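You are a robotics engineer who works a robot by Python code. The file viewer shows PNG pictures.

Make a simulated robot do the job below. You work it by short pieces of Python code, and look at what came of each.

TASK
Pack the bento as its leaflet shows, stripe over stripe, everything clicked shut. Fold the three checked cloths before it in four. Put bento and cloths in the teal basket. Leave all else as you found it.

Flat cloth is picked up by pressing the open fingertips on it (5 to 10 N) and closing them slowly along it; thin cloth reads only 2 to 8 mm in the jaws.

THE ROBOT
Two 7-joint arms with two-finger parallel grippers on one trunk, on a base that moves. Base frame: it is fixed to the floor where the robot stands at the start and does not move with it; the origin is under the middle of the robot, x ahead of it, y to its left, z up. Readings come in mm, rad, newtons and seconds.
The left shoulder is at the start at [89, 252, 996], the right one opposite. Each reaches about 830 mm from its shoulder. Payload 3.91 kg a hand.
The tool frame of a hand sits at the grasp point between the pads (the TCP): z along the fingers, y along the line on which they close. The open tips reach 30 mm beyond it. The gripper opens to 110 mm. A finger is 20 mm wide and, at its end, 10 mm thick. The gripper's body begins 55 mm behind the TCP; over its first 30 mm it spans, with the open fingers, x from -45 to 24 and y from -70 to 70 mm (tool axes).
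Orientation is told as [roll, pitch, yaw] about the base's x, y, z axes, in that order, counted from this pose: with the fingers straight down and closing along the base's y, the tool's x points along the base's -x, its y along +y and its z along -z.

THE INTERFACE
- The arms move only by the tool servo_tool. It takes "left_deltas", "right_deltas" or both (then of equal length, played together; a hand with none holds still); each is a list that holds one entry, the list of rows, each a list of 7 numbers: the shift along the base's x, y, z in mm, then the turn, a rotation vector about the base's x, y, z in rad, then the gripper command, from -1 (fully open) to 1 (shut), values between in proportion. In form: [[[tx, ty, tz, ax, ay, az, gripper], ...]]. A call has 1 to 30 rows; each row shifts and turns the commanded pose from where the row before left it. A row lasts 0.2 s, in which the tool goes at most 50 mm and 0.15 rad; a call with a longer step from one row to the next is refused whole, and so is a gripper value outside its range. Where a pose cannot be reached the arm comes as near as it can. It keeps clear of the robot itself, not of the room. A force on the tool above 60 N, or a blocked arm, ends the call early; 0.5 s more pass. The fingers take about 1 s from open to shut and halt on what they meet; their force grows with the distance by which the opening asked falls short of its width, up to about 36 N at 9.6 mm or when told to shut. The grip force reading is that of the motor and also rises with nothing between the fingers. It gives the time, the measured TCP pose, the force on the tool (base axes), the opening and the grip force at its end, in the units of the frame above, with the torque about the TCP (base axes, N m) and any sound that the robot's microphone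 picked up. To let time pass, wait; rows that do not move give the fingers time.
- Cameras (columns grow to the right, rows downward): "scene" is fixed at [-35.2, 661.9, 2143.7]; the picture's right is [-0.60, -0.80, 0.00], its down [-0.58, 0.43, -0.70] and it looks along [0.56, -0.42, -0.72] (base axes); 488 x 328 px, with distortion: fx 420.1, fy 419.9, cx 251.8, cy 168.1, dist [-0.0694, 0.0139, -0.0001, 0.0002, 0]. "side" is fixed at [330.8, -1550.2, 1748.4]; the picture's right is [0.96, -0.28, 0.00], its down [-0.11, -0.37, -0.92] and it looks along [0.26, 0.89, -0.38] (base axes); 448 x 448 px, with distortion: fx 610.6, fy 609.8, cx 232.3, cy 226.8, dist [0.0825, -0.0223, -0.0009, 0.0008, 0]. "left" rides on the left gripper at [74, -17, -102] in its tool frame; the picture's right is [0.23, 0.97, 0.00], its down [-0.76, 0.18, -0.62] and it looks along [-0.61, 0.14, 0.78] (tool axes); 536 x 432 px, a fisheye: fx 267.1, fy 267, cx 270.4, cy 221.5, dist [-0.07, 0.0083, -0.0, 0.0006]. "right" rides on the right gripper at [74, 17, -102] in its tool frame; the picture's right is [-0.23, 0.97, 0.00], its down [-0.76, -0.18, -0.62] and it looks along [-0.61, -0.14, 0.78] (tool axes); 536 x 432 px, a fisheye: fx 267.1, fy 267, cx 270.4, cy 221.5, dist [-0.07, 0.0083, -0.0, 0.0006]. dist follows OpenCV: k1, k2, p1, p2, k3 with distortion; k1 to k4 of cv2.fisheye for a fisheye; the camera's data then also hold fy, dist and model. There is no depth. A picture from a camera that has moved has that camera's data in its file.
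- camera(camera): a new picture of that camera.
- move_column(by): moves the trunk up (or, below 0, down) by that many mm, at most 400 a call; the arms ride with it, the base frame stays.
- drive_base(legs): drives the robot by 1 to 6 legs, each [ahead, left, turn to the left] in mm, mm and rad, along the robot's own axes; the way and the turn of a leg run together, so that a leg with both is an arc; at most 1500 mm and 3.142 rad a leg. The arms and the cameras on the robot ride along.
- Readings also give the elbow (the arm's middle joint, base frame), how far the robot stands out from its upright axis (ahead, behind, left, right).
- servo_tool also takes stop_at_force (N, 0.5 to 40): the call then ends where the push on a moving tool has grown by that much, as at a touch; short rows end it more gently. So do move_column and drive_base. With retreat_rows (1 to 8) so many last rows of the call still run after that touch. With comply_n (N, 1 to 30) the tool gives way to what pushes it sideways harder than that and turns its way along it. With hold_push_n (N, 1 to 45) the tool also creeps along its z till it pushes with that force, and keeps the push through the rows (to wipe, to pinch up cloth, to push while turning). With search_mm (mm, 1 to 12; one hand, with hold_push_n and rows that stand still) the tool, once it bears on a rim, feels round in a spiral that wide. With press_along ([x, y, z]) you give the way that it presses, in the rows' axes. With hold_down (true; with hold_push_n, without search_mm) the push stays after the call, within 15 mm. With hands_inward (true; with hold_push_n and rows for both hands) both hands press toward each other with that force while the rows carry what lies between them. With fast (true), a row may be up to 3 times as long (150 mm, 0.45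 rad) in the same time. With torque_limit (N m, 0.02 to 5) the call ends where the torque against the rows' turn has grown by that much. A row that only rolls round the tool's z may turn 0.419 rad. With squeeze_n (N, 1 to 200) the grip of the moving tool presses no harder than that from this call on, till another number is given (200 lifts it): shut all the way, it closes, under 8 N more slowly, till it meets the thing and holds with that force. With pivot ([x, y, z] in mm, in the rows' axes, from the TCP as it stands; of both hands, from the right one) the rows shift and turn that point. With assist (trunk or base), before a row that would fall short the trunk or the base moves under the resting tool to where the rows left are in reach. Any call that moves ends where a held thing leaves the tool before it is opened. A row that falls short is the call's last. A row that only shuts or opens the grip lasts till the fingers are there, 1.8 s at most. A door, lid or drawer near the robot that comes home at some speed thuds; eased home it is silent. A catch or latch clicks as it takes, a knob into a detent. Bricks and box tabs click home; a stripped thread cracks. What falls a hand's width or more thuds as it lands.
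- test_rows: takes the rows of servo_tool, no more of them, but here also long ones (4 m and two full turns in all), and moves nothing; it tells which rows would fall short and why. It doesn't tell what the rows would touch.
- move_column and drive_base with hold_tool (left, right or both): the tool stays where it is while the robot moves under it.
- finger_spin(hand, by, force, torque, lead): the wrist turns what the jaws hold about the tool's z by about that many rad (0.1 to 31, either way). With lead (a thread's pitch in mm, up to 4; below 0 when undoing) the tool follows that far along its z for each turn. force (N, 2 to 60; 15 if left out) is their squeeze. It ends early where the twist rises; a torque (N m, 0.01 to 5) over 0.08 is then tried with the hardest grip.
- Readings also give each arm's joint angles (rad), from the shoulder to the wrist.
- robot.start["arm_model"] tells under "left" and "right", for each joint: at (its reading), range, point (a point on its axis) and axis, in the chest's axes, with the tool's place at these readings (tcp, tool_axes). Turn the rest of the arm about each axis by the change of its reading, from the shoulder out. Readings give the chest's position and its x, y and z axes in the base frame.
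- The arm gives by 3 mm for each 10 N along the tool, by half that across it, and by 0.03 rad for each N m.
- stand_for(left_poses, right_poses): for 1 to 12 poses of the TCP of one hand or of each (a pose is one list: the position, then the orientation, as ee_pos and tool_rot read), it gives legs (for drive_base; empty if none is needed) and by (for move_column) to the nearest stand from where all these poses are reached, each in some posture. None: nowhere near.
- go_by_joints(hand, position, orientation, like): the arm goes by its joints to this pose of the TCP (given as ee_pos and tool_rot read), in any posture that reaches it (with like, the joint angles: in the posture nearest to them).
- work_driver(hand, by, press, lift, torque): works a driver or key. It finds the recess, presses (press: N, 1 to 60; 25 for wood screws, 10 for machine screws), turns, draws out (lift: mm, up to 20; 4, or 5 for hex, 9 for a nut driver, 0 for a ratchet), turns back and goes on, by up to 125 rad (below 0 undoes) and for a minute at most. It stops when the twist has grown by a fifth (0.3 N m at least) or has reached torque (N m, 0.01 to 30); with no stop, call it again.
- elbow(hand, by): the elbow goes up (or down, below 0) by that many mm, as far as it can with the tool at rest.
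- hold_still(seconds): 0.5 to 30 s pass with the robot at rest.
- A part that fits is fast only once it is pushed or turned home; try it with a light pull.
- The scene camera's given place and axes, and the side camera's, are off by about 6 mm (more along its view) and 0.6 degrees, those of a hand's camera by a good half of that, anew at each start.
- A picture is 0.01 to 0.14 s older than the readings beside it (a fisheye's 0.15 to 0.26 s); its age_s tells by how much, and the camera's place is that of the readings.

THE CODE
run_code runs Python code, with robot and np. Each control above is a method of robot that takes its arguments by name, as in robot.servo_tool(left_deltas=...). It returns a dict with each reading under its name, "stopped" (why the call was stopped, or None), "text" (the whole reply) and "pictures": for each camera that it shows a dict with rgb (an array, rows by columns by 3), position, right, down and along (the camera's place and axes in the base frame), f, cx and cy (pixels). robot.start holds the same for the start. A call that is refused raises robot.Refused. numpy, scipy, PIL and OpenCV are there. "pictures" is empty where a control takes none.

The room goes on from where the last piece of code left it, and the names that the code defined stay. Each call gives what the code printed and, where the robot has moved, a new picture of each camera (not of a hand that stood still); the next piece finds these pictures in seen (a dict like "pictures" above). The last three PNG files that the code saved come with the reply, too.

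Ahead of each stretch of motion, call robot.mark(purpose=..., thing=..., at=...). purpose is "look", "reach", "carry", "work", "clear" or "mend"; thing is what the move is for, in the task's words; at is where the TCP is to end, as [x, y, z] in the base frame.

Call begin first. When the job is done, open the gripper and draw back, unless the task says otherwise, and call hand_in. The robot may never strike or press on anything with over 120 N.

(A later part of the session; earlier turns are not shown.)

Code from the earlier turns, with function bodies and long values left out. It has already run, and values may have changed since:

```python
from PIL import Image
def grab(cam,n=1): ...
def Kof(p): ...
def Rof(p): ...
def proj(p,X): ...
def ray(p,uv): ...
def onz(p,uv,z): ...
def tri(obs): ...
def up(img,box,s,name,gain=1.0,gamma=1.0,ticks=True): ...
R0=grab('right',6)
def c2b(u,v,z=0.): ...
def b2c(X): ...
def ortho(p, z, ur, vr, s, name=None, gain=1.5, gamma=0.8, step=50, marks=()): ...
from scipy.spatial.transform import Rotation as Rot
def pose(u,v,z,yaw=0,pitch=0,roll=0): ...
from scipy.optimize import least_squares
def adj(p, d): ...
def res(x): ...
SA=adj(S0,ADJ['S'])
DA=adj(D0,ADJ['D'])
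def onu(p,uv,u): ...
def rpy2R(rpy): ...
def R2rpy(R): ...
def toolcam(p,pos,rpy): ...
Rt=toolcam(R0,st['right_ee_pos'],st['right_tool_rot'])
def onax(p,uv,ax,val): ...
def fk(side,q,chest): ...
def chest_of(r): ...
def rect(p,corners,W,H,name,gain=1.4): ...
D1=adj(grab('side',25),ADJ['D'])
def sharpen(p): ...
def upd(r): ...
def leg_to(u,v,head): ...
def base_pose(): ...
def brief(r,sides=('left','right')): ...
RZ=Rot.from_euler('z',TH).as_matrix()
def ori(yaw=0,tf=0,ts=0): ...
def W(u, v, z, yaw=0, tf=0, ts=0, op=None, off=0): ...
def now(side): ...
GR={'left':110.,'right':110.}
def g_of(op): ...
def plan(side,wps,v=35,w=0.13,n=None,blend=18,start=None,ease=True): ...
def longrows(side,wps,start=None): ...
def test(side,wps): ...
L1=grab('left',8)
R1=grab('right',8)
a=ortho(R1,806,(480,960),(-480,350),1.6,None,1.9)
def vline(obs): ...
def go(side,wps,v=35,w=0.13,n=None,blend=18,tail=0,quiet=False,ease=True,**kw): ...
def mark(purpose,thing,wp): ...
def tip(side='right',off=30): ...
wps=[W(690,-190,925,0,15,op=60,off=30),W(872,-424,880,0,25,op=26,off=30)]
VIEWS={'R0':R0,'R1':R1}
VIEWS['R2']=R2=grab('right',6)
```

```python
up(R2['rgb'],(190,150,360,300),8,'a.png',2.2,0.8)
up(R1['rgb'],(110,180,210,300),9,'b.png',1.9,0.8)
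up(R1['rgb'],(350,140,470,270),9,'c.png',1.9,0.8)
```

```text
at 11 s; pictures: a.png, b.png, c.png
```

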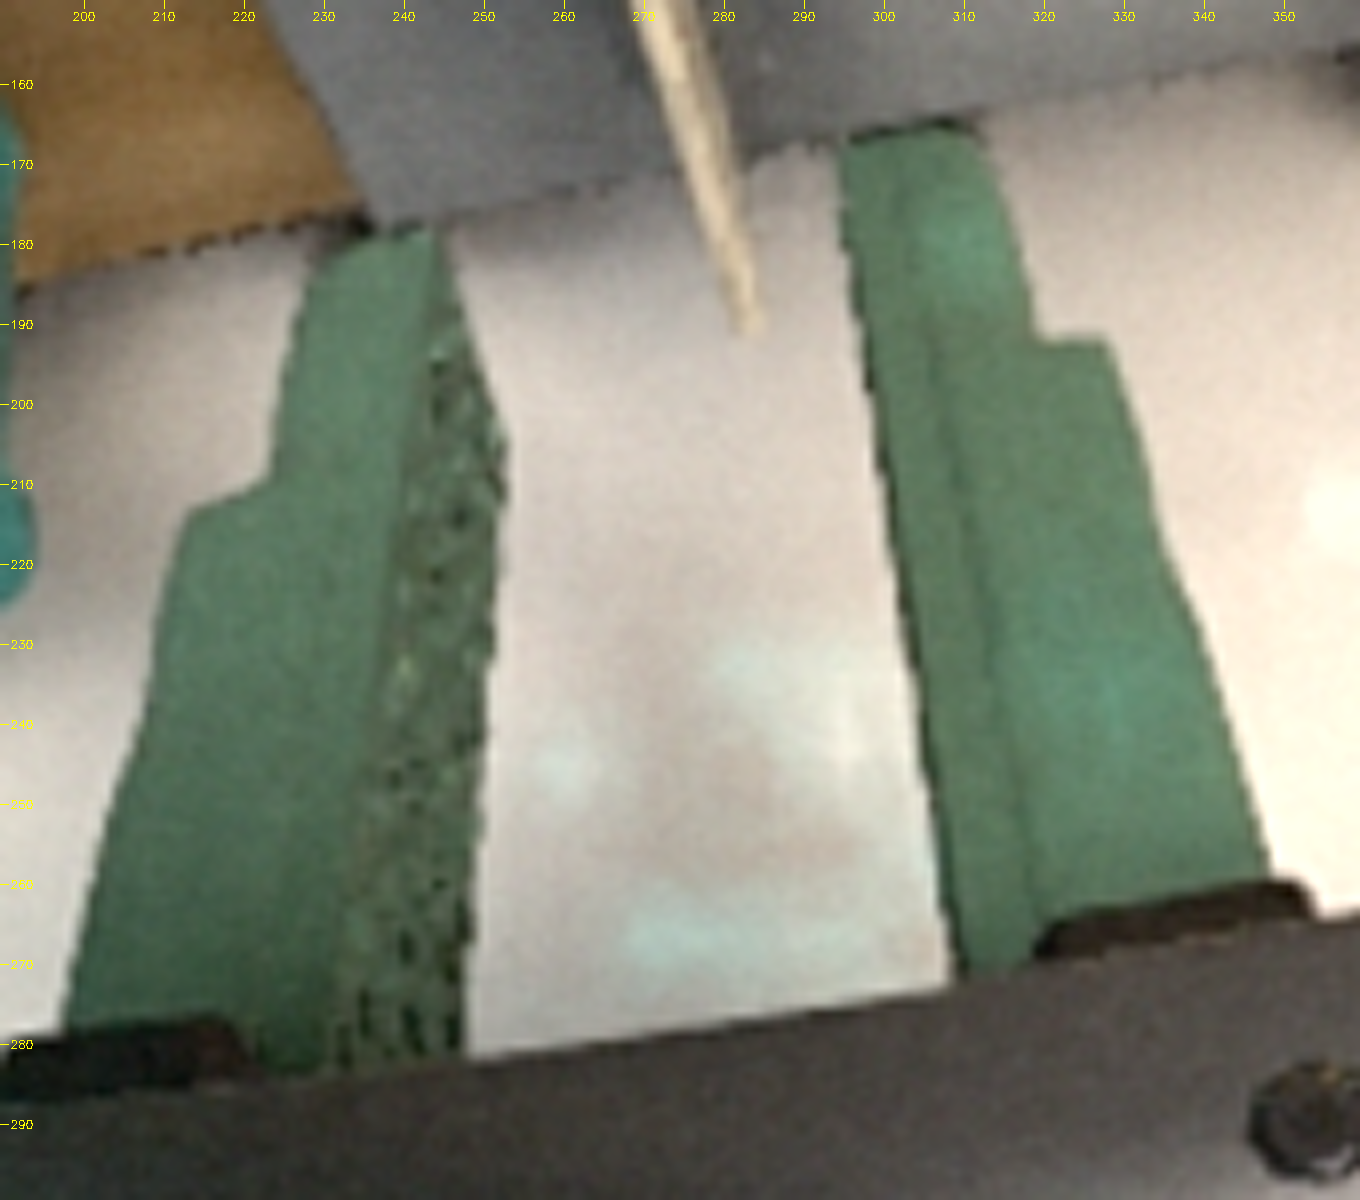

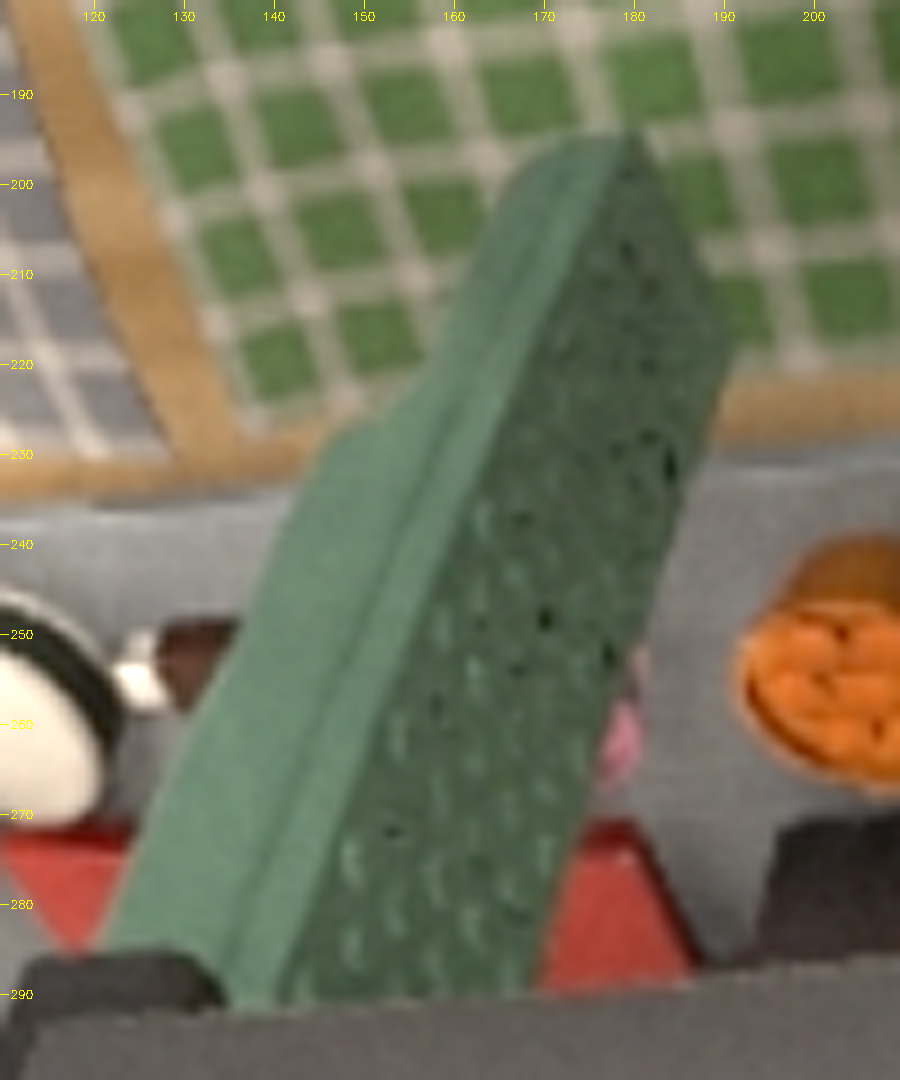

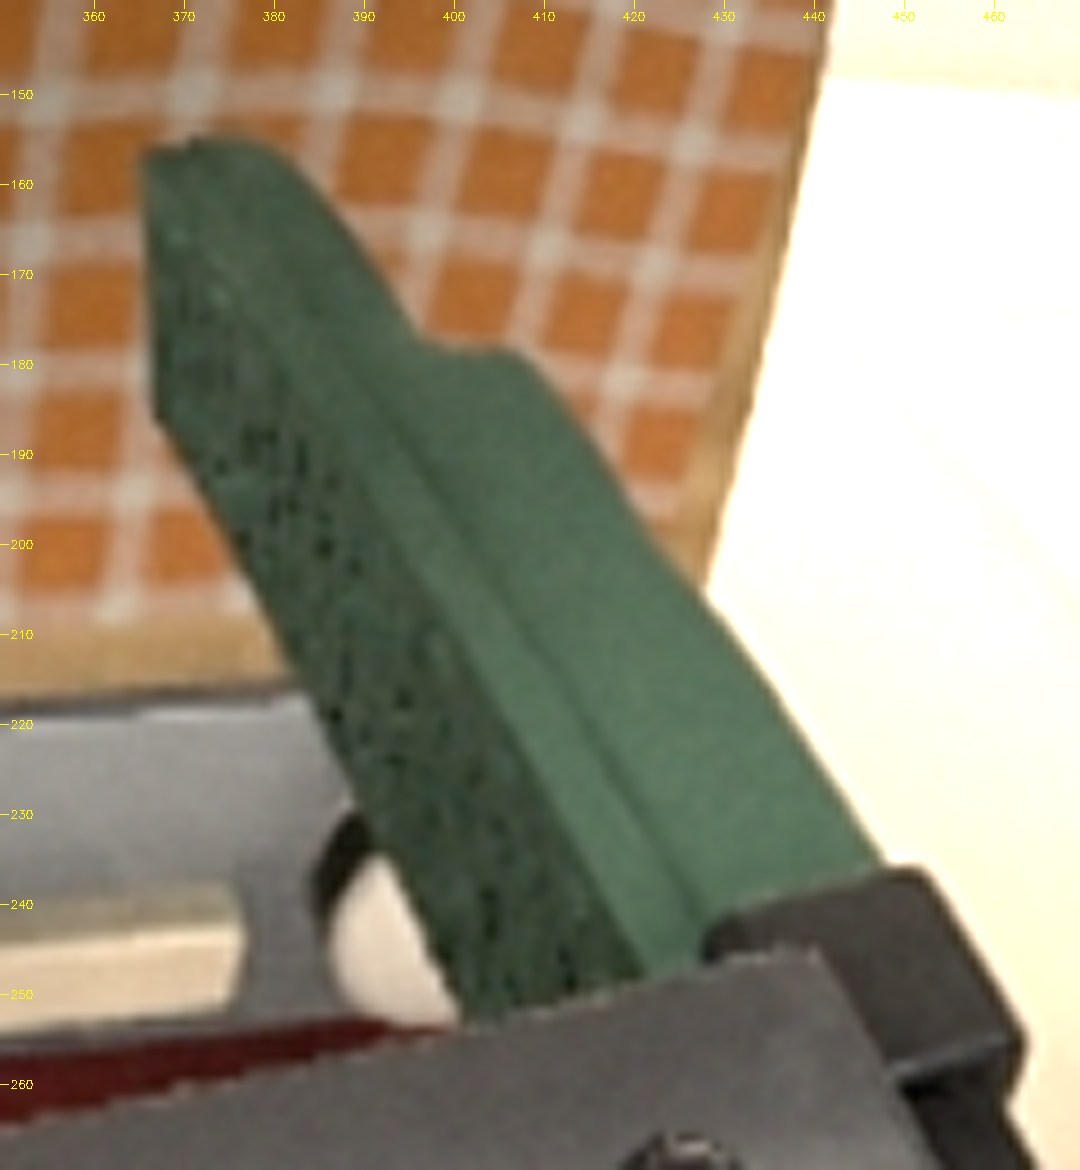

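```python
def fitcam(Tc,corners,edges):
    def rs(x):
        c=adj(Tc,x[:6]); r=[]; hw=x[6]
        for (sx,y),uv in corners: r+=list((proj(c,[sx*hw,y,30])[0]-uv)/0.6)
        for (sx,y),uv in edges:
            zz=np.linspace(-60,30,400); pp=proj(c,np.c_[np.full(400,sx*hw),np.full(400,y),zz]); i=np.argmin(np.linalg.norm(pp-uv,axis=1)); i=min(max(i,1),398)
            t=pp[i+1]-pp[i-1]; t/=np.linalg.norm(t); r.append((t[0]*(uv[1]-pp[i,1])-t[1]*(uv[0]-pp[i,0]))/0.6)
        r+=list(x[:3]/0.005)+list(x[3:6]/np.array([3,3,5]))+[(hw-10)/0.3]
        return np.array(r)
    s=least_squares(rs,np.r_[np.zeros(6),10.],x_scale=[.01]*3+[3]*4,diff_step=None); print('cost',s.cost,np.degrees(s.x[:3]).round(2).tolist(),s.x[3:],'cam at',adj(Tc,s.x[:6])['position']); print(s.fun); return s.x[:6]
RC=[((1,55),(365.2,155.8)),((-1,55),(366.6,186)),((1,-55),(180,194.3)),((-1,-55),(191,216.5)),((1,13.5),(294.3,167)),((1,-13.5),(245,178)),((-1,-13.5),(253.2,203.5))]
RE=[((1,55),(421.5,247.5)),((-1,55),(401,252)),((1,-55),(140,291)),((-1,-55),(168,289)),((1,13.5),(308.5,272)),((1,-13.5),(230,283)),((-1,-13.5),(247.7,281))]
CAL={'right':fitcam(Rt,RC,RE)}
def hc(side='right',n=6):
    p=adj(grab(side,n),CAL[side]); p['tcp'],p['R']=now(side); return p
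A0,A1,A2=[adj(p,CAL['right']) for p in (R0,R1,R2)]
for nm,uv,o in [('near top',(260,117),[(SA,(288.3,163.2)),(DA,(302.8,338)),(A1,(83,279))]),('far top',(283.3,191.3),[(SA,(273.5,154)),(DA,(331,330)),(A1,(100,301.5))]),('near bot',(257,91),[(SA,(288,168.3)),(DA,(303,348.5)),(A1,(86.3,272.5))])]:
    X,e=tri([(A2,uv)]+o); print(nm,b2c(X),e, 'two hand views',b2c(tri([(A2,uv),o[2]])[0]))
print(b2c(onz(A2,[(260,117),(283.3,191.3)],842)),b2c(onz(A2,[(257,91)],808)))
```

```text
cost 21.306404510432998 [0.25, -0.22, 0.16] [-1.3 -3.9 -0.6  9.4] cam at [ 77.4  16.3 -99.6]
[ 0.2  0.5 -0.  -3.   0.  -1.8  1.   1.2 -2.1  2.   0.6 -0.2  1.3  1.8 -0.   0.   2.2 -0.2  0.5 -0.8 -0.9  0.9 -0.8  0.5 -0.4 -1.3 -0.1 -2. ]
near top [ 851.9 -423.1  840.8] [array([1.7, 0.1]), array([-0.1,  0.4]), array([0.3, 0.4]), array([-0.7,  0.5])] two hand views [ 854.5 -424.6  837.1]
far top [ 940.5 -425.3  841.1] [array([-0.7,  2.2]), array([-0.6,  0.1]), array([-0.6,  0.6]), array([-0.5, -0.1])] two hand views [ 941.2 -424.5  839.8]
near bot [ 852.4 -424.7  812. ] [array([-0.4,  1.4]), array([-0.1, -0.3]), array([ 0.1, -0.8]), array([ 0. , -1.6])] two hand views [ 851.5 -423.3  815.3]
[[ 850.6 -423.9  842. ]
 [ 936.  -424.1  842. ]] [[ 853.9 -424.6  808. ]]
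at 11 s; pictures: none, as the robot has not moved
```

```python
def grip(side,op,n=3,**kw):
    g0=GR[side]; rows=[[0.]*6+[g_of(g0+(op-g0)*(i+1)/n)] for i in range(n)]
    r=upd(robot.servo_tool(**{side+'_deltas':[rows]},**kw)); GR[side]=op; brief(r,(side,)); return r
r=go('right',[W(895,-424.1,848,0,25,off=30),W(898.5,-424.1,826.5,0,25,op=16,off=30)],v=14,blend=6)
print(tip())
if not r['stopped'] and np.linalg.norm(r['right_force'])<5:
    r=grip('right',0,n=1)
VIEWS['R3']=A3=hc()
up(A3['rgb'],(190,90,370,300),6,'a.png',2.0,0.8)
```

```text
t 12.6 stopped: None
  right uvz [ 886.  -423.7  853.1] rpy_c [ -0.1 -25.3   0.2] F_uvz [-1.4  0.4 -0.5] T [-0.04, -0.2, -0.02] open 15.1 gf 0.0 q [2.1, 1.23, -1.3, 1.0, 1.5, -1.26, -0.12] elb [ 504.  -359.1  990. ]
  | right joints allow a turn about the tool's z of: [3.142, -2.793] | stops so far: 1
[ 898.8 -423.7  826. ]
t 13.4 stopped: None
  right uvz [ 886.2 -422.3  853.9] rpy_c [  0.3 -25.3  -0.1] F_uvz [-1.8  3.4 -0.7] T [0.07, -0.19, -0.08] open 1.8 gf 36.0 q [2.1, 1.22, -1.3, 1.0, 1.5, -1.26, -0.12] elb [ 505.1 -359.5  990.1]
  | right joints allow a turn about the tool's z of: [3.142, -2.793] | stops so far: 1
at 13 s; pictures: scene, right, side, a.png
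```

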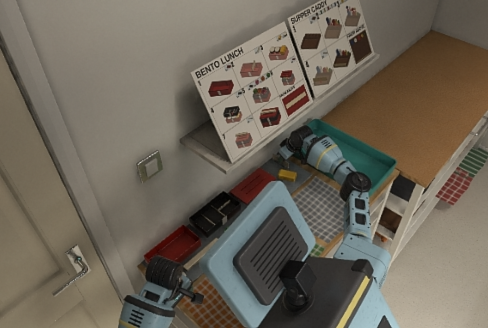

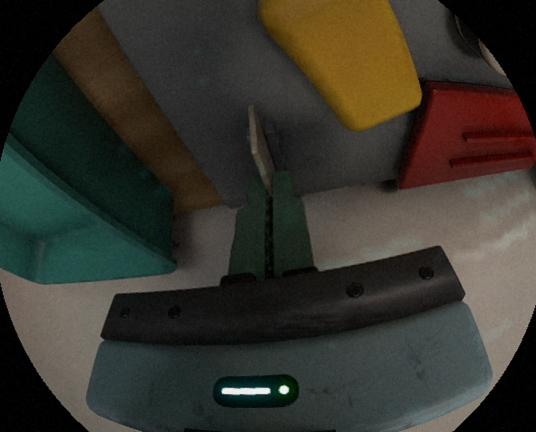

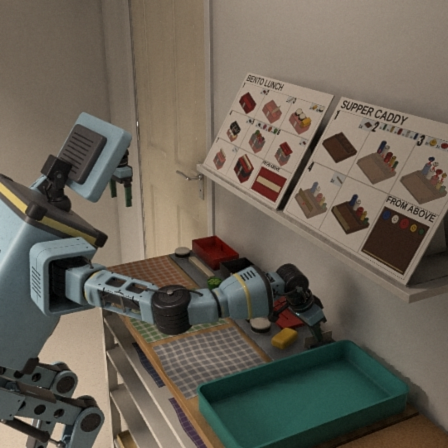

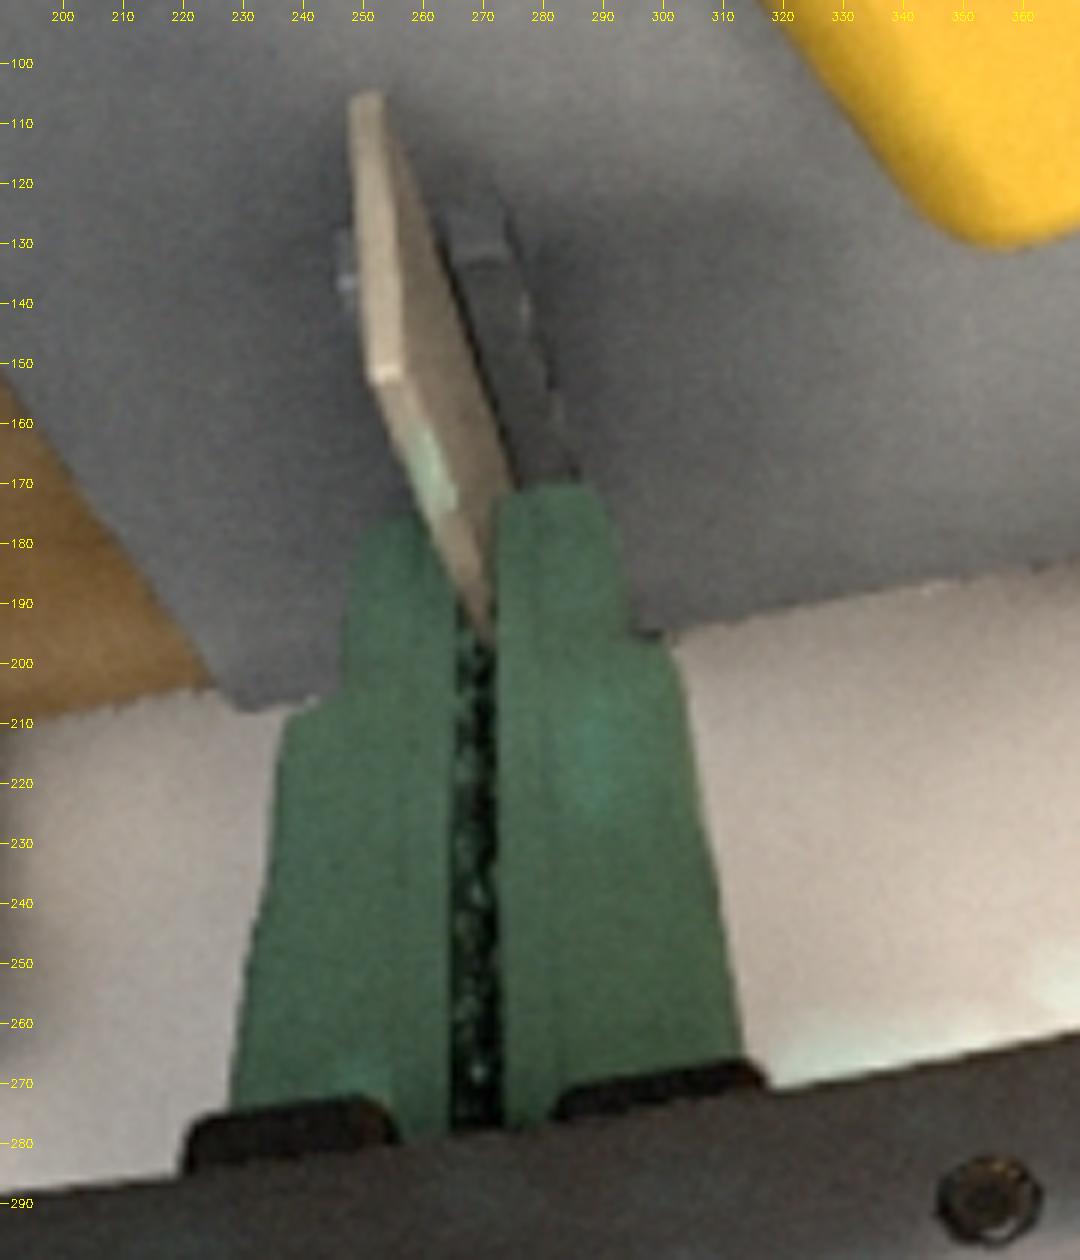

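```python
G_div=now('right')
for nm,a,b in [('near top',(260,117),(253.5,152)),('near bot',(257,91),(250.3,104.7))]:
    X,e=tri([(A2,a),(A3,b)]); print(nm,b2c(X),e)
print(b2c(onz(A3,[(253.5,152)],840.5)),b2c(onz(A3,[(250.3,104.7)],808)))
t=tip(); print(t)
mark('carry','divider',W(898,237,830,0,25,off=30))
r=go('right',[W(t[0],t[1],t[2]+16,0,25.3,off=30)],v=7,ease=False)
if not r['stopped'] and r['right_opening']>0.8:
    wps=[W(t[0]-10,t[1]+10,885,0,25.3,off=30),W(850,-100,900,0,25.3,off=30),W(880,190,897,0,25.3,off=30),W(897,237,886,0,25.3,off=30)]
    r=go('right',wps,v=42,blend=25)
VIEWS['R4']=A4=hc()
up(A4['rgb'],(130,20,450,280),4.4,'a.png',2.0,0.8)
```

```text
near top [ 857.3 -424.1  834.5] [array([1.4, 0.2]), array([-2.1, -0.2])]
near bot [ 875.7 -427.2  776.5] [array([0.9, 0.2]), array([-1.2, -0.3])]
[[ 851.1 -422.   840.5]] [[ 852.1 -421.8  808. ]]
[ 899.1 -422.2  826.8]
t 14.4 stopped: None
  right uvz [ 885.2 -424.2  869.5] rpy_c [  0.1 -25.3   0.1] F_uvz [-1.4  0.5 -0.7] T [-0.06, -0.22, -0.02] open 1.8 gf 36.1 q [2.13, 1.22, -1.29, 0.99, 1.48, -1.3, -0.12] elb [ 506.1 -358.8  993.8]
  | right joints allow a turn about the tool's z of: [3.142, -2.793] | stops so far: 1
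t 18.5 stopped: None
  right uvz [885.1 237.2 913.7] rpy_c [ -0.1 -25.4   0.2] F_uvz [-1.6  0.4 -0.6] T [-0.06, -0.22, -0.02] open 1.8 gf 36.2 q [2.3, 0.07, -1.44, 1.1, 1.19, -1.56, 1.13] elb [ 656.1  -28.6 1031.9]
  | right joints allow a turn about the tool's z of: [1.92, -4.189] | stops so far: 1
at 19 s; pictures: scene, right, side, a.png
```

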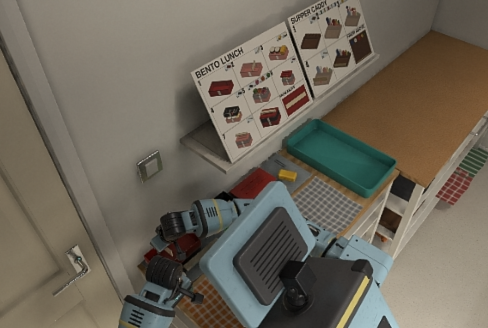

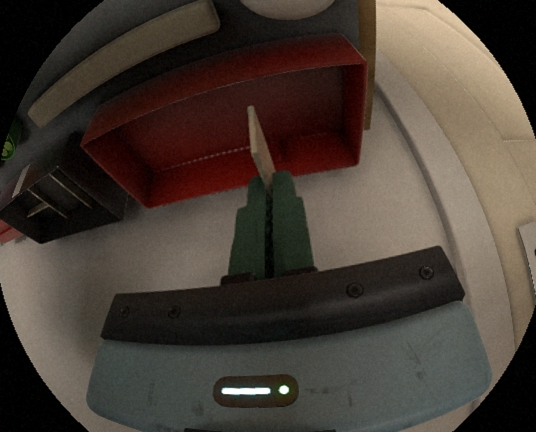

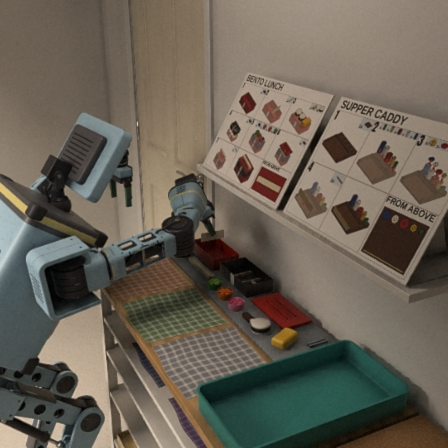

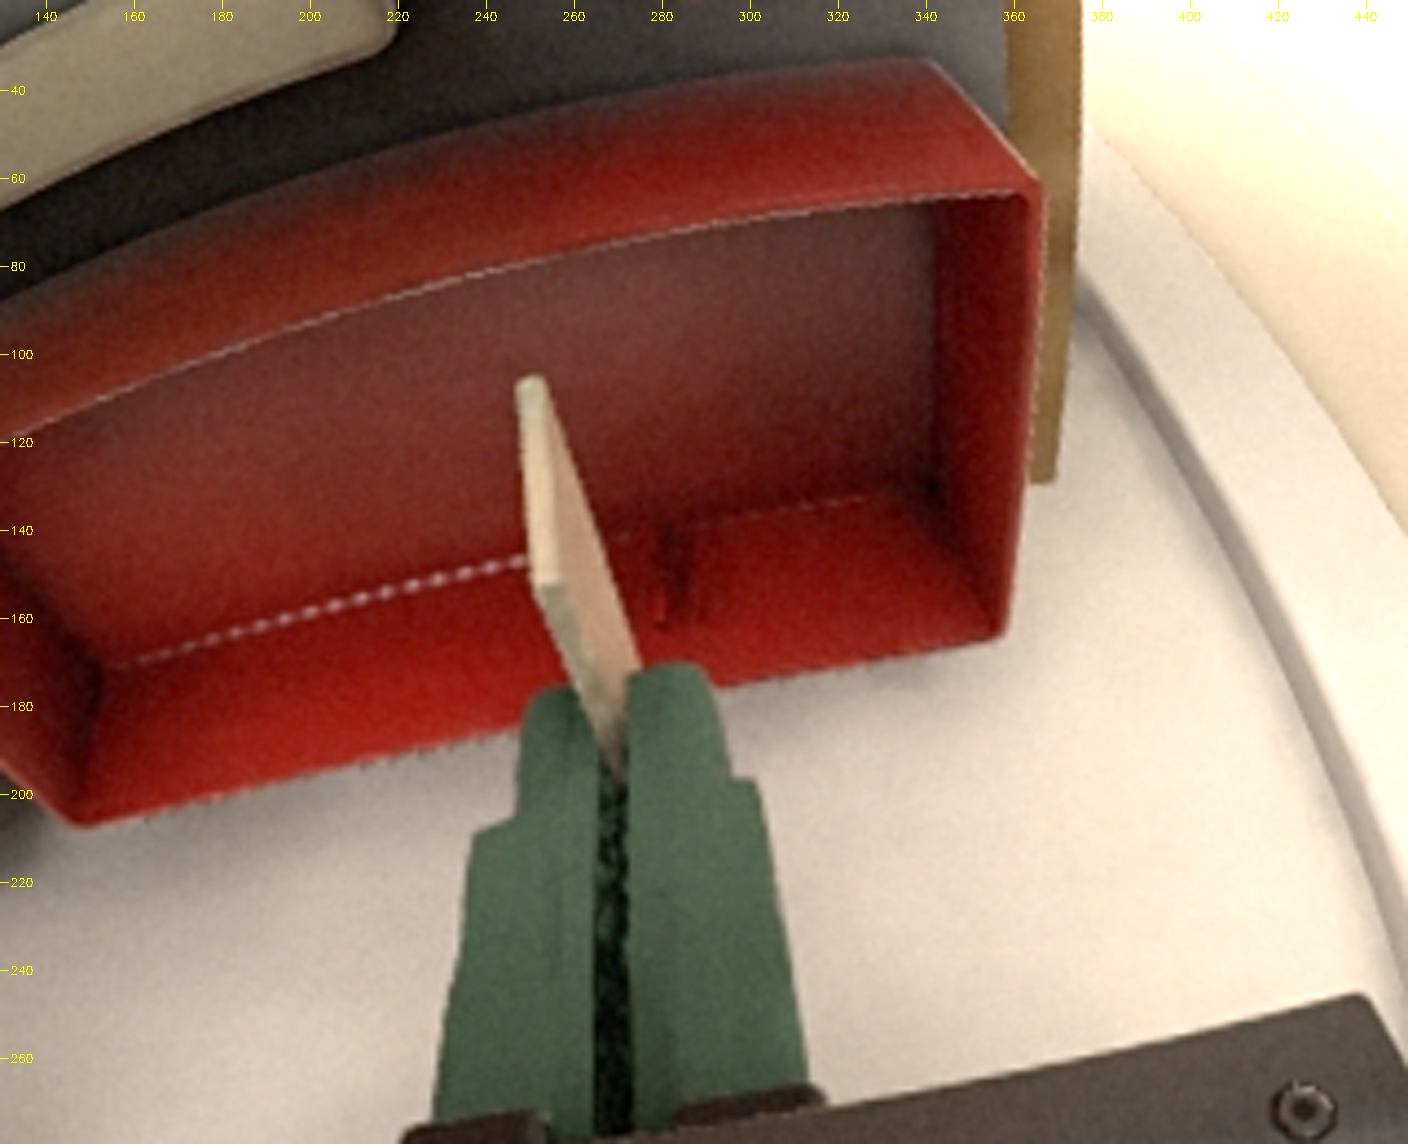

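```python
A4=hc(n=16);VIEWS['R4']=A4
up(A4['rgb'],(235,95,315,185),13,'a.png',2.6,0.8)
up(A4['rgb'],(65,85,185,220),9,'b.png',2.8,0.8)
up(A4['rgb'],(305,20,395,180),7.5,'c.png',2.2,0.8)
```

```text
at 19 s; pictures: a.png, b.png, c.png
```

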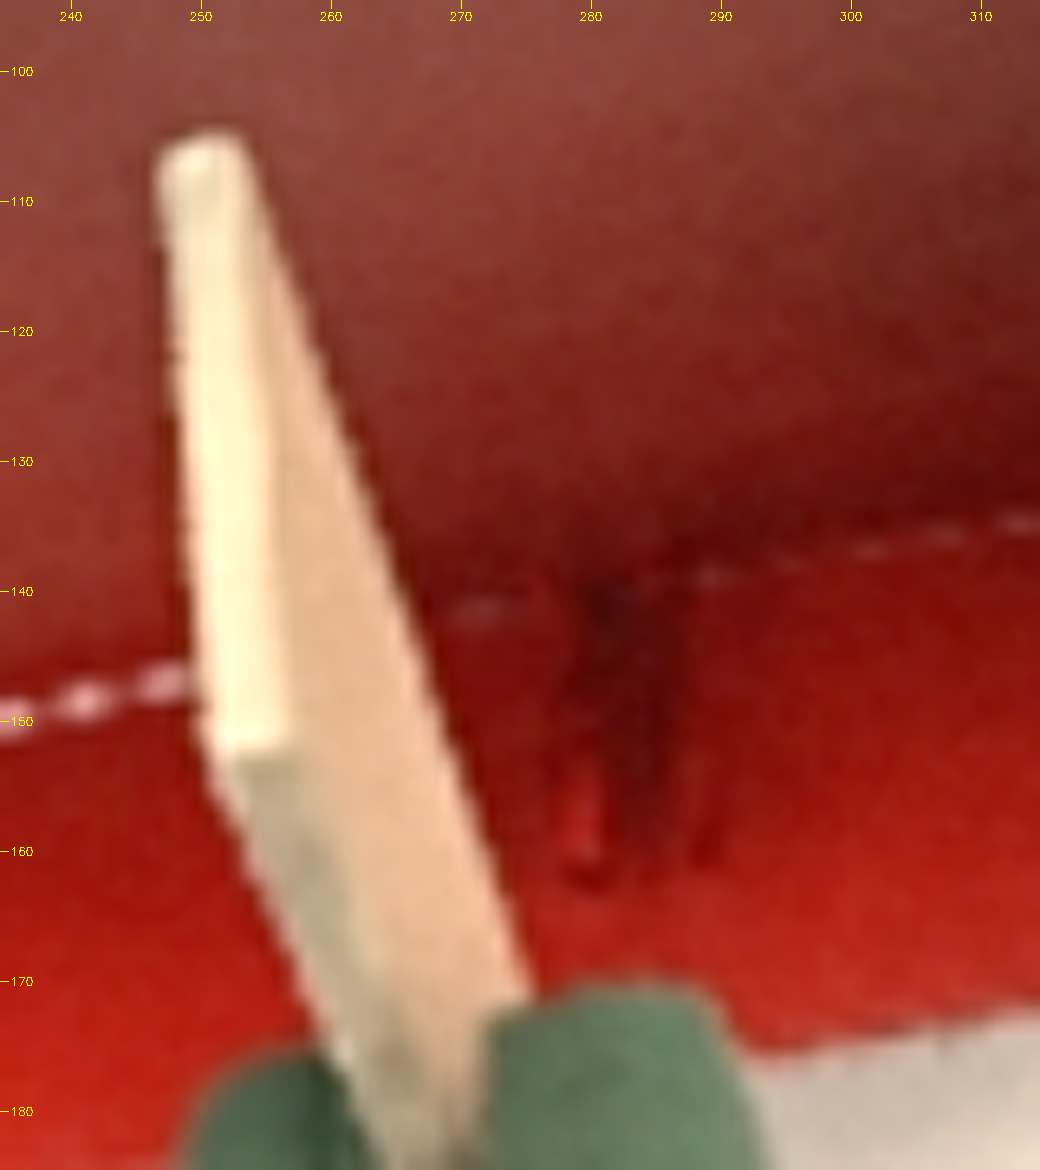

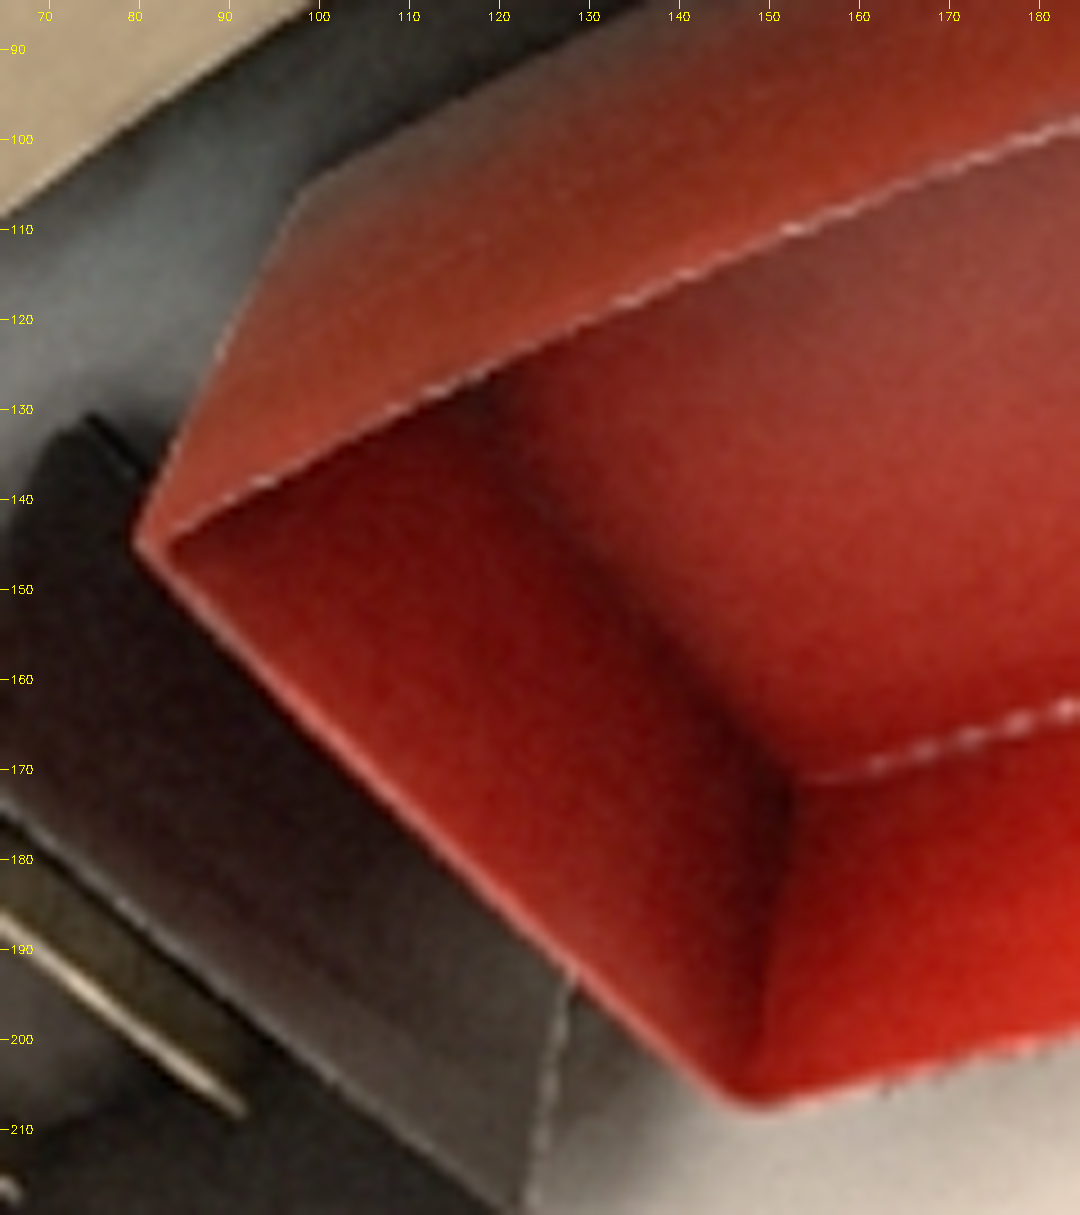

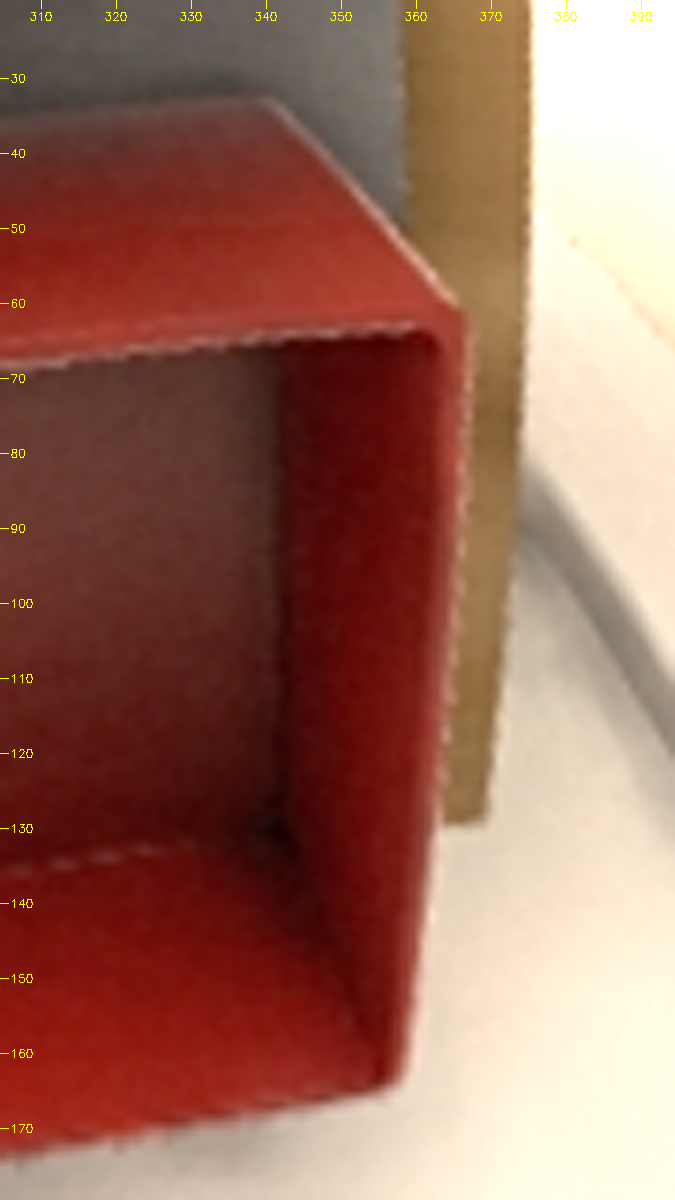

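```python
pts={'NL':(367,60),'FL':(358.6,164.8),'FR':(147,208.5),'NR':(79,144.8)}
for z in (850,853,856):
    Q=b2c(onz(A4,list(pts.values()),z)); print(z,Q[:,:2].tolist(),'w',Q[1,0]-Q[0,0],Q[2,0]-Q[3,0],'l',Q[0,1]-Q[3,1],Q[1,1]-Q[2,1])
print('bottom',b2c(onz(A4,[(340.5,32),(98.5,105)],808)))
print('floor',b2c(onz(A4,[(342,130.3),(153,171.5)],811)))
print('inner rim',b2c(onz(A4,[(363,63.5),(82.8,145.2),(243,80.3),(152.5,110)],853)))
print('slot',onu(A4,[(281.3,139.5),(283.7,161.5),(279.5,161.5),(288,160)],940))
# camera sanity: rectangle fit with free tilt
def boxfit(p,obs,L=188.,Wd=96.,free=True,x0=(895,205,853,0)):
    def model(x,loc):
        R=Rot.from_euler('xyz',[x[4],x[5],x[3]]).as_matrix(); X=(R@np.array(loc,float).T).T+x[:3]; return X@RZ.T
    def rs(x):
        loc=[(a*x[7]/2+da,b*x[6]/2+db,c) for (a,b,c,da,db),uv in obs]
        return np.r_[(proj(p,model(x,loc))-np.array([uv for l,uv in obs])).ravel()/0.6,(x[6]-L)/0.7,(x[7]-Wd)/1.5,x[4:6]/(0.02 if free else 1e-4)]
    s=least_squares(rs,np.r_[x0,0,0,L,Wd],x_scale=[1,1,1,.01,.01,.01,1,1]); print('box',s.x[:3],'yaw,rx,ry',np.degrees(s.x[3:6]).round(2).tolist(),s.x[6:],'res',s.fun*0.6); return s.x
ob=[((-1,1,0,0,0),pts['NL']),((1,1,0,0,0),pts['FL']),((1,-1,0,0,0),pts['FR']),((-1,-1,0,0,0),pts['NR']),((-1,1,-45,0,0),(340.5,32)),((-1,-1,-45,0,0),(98.5,105))]
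boxfit(A4,ob);boxfit(A4,ob,free=False)
print(tip())
```

```text
850 [[845.1996405878011, 302.4112110308628], [942.0459024553302, 301.44052102526393], [942.5834624826108, 113.9006550180928], [844.803206292805, 114.73354756653356]] w 96.84626186752905 97.78025618980575 l 187.6776634643292 187.53986600717113
853 [[843.3807209594459, 301.1857321167922], [937.8111391720624, 300.2392561102233], [938.3352896886814, 117.37759849850158], [842.9941757738246, 118.18971442490681]] w 94.43041821261659 95.3411139148568 l 182.9960176918854 182.86165761172174
856 [[841.5618013310907, 299.96025320272156], [933.5763758887946, 299.0379911951827], [934.0871168947523, 120.85454197891048], [841.1851452548442, 121.64588128328015]] w 92.0145745577039 92.90197163990808 l 178.3143719194414 178.18344921627224
bottom [[845.2 300.7 808. ]
 [843.8 116.6 808. ]]
floor [[941.1 298.  811. ]
 [938.5 117.  811. ]]
inner rim [[845.6 298.9 853. ]
 [845.  120.7 853. ]
 [844.7 235.7 853. ]
 [844.5 182.6 853. ]]
slot [[940.  244.1 810.9]
 [940.  243.  835.7]
 [940.  239.6 834.9]
 [940.  246.6 835. ]]
box [894.3 208.5 849.4] yaw,rx,ry [-0.57, -0.65, -0.34] [188.   97.1] res [-0.4  0.4  0.  -0.2 -0.4  0.3  0.1  0.   0.4 -0.6  0.2 -0.1 -0.   0.4 -0.3 -0.2]
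box [894.1 208.  849.7] yaw,rx,ry [-0.19, -0.0, -0.0] [188.   97.1] res [-0.7  0.7  0.3  0.3 -0.2 -0.4 -0.   0.3  0.6 -1.   0.2 -0.2  0.   0.4 -0.  -0. ]
[897.9 237.2 886.6]
at 19 s; pictures: none, as the robot has not moved
```

```python
r=go('right',[W(895.5,243.3,873,-0.3,25.3,off=30)],v=6,ease=False)
print(tip())
VIEWS['R5']=A5=hc(n=12)
up(A5['rgb'],(215,70,335,200),9,'a.png',2.6,0.8)
up(A5['rgb'],(40,20,420,260),3.6,'b.png',2.2,0.8)
```

```text
t 19.6 stopped: None
  right uvz [882.2 242.9 899.7] rpy_c [  0.  -25.4  -0.5] F_uvz [-1.4  0.5 -0.3] T [-0.04, -0.24, -0.01] open 1.8 gf 36.3 q [2.29, 0.06, -1.47, 1.11, 1.19, -1.54, 1.16] elb [ 656.8  -25.6 1028.1]
  | right joints allow a turn about the tool's z of: [1.92, -4.189] | stops so far: 1
[895.1 242.8 872.6]
at 20 s; pictures: scene, right, side, a.png, b.png
```

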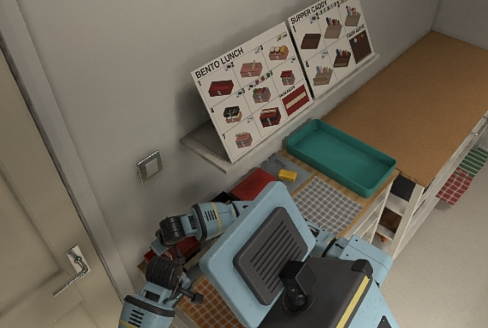

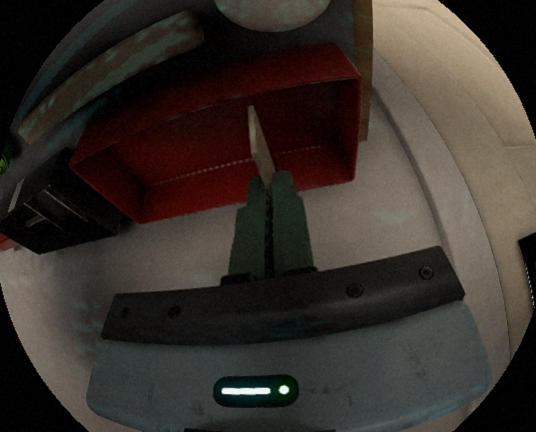

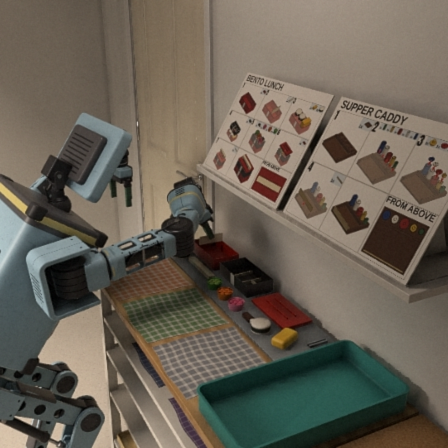

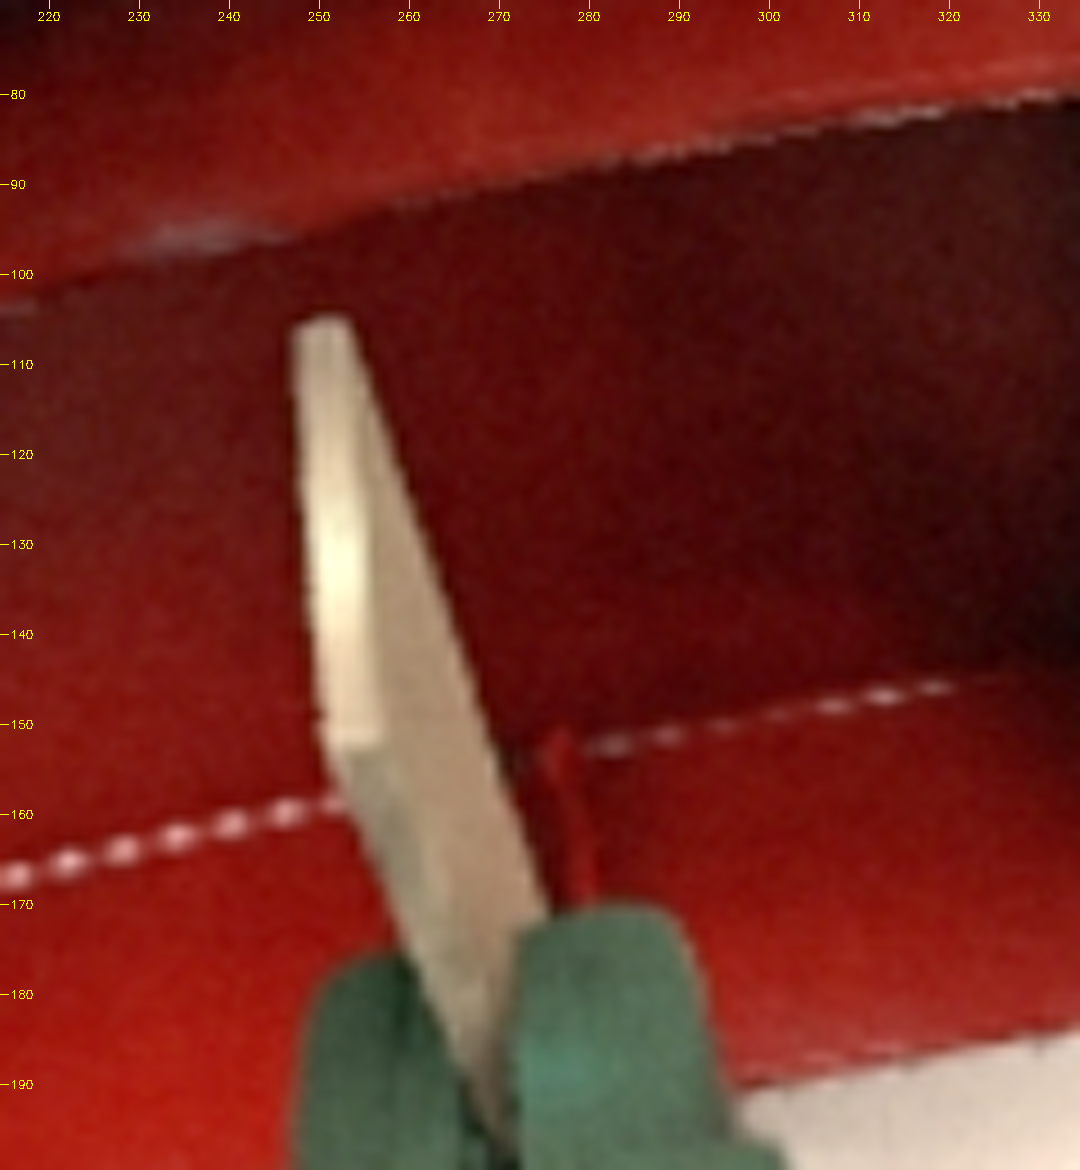

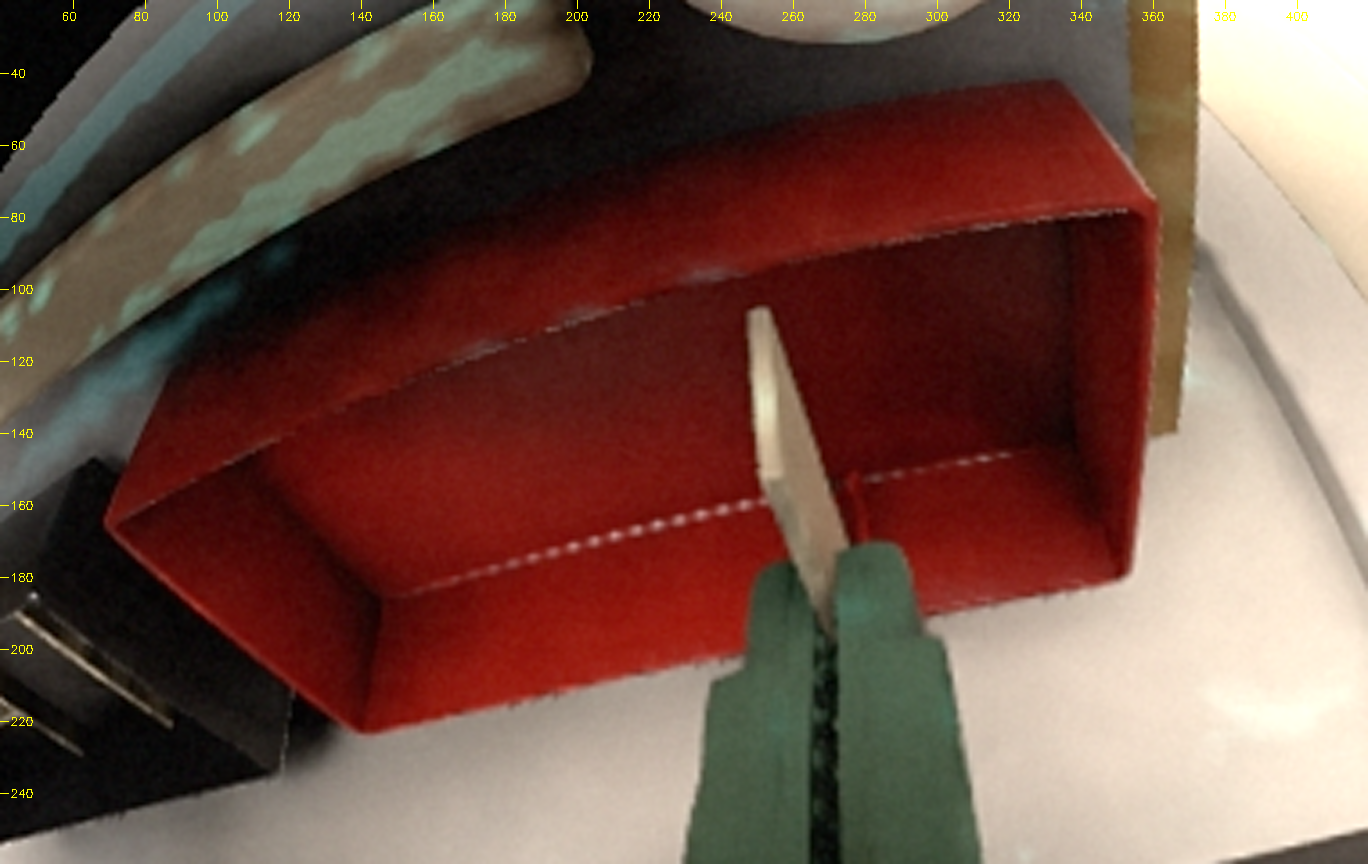

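```python
ob=[((-1,1,0,0,0),(361.5,76)),((1,1,0,0,0),(354,179.5)),((1,-1,0,0,0),(140,224)),((-1,-1,0,0,0),(68.8,165)),((-1,1,-45,0,0),(334,41.5))]
boxfit(A5,ob);boxfit(A5,ob,free=False)
print('inner rim',b2c(onz(A5,[(248,95.3),(290,86.3)],849.7)))
print('rib',onu(A5,[(276.3,152),(279.3,168)],938))
for z in (850,852,854): print(z,b2c(onz(A5,[(250,104.8)],z)),b2c(onz(A5,[(253.5,152.3)],z+32.5)))
```

```text
box [892.8 206.7 848.5] yaw,rx,ry [-0.87, -0.82, -0.33] [187.8  96.3] res [-0.5 -0.3 -0.4  0.1 -0.2  0.   0.3  0.3  0.9 -0.1 -0.1  0.1 -0.4 -0.2]
box [892.4 206.  849. ] yaw,rx,ry [-0.35, -0.0, -0.0] [188.  96.] res [-0.9  0.1  0.   0.7 -0.1 -1.   0.1  0.5  1.1 -0.7 -0.   0.  -0.  -0. ]
inner rim [[844.8 243.6 849.7]
 [844.9 264.2 849.7]]
rib [[938.  243.7 809.5]
 [938.  244.2 826.9]]
850 [[850.9 242.9 850. ]] [[851.3 242.8 882.5]]
852 [[849.4 243.3 852. ]] [[849.  243.3 884.5]]
854 [[847.8 243.6 854. ]] [[846.8 243.7 886.5]]
at 20 s; pictures: none, as the robot has not moved
```

```python
r=go('right',[W(892.3,240.9,871.5,-0.5,25.3,off=30),W(892.3,240.9,860,-0.5,25.3,off=30)],v=3.5,blend=0,ease=False,stop_at_force=4)
print(tip())
VIEWS['R6']=A6=hc(n=12)
up(A6['rgb'],(215,70,335,200),9,'a.png',2.6,0.8)
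up(A6['rgb'],(40,20,420,260),3.6,'b.png',2.2,0.8)
```

```text
t 20.8 stopped: stopped in row 4 (right hand): the force on the tool changed by as much as was asked; the commanded pose now lies on the row's line, as far along as the tool got
  right uvz [880.2 240.6 899. ] rpy_c [  0.6 -25.2  -0.7] F_uvz [ 0.1  0.2 -0.2] T [-0.03, 0.03, 0.0] open 1.8 gf 36.2 q [2.28, 0.08, -1.46, 1.13, 1.19, -1.54, 1.18] elb [ 657.8  -31.  1026. ]
  | right joints allow a turn about the tool's z of: [1.92, -4.189] | stops so far: 1 | stopped in row 4 (right hand): the force on the tool changed by as much as was asked; the commanded pose now lies on the row's line, as far along as the tool got
[893.  240.7 871.9]
at 21 s; pictures: scene, side, a.png, b.png
```

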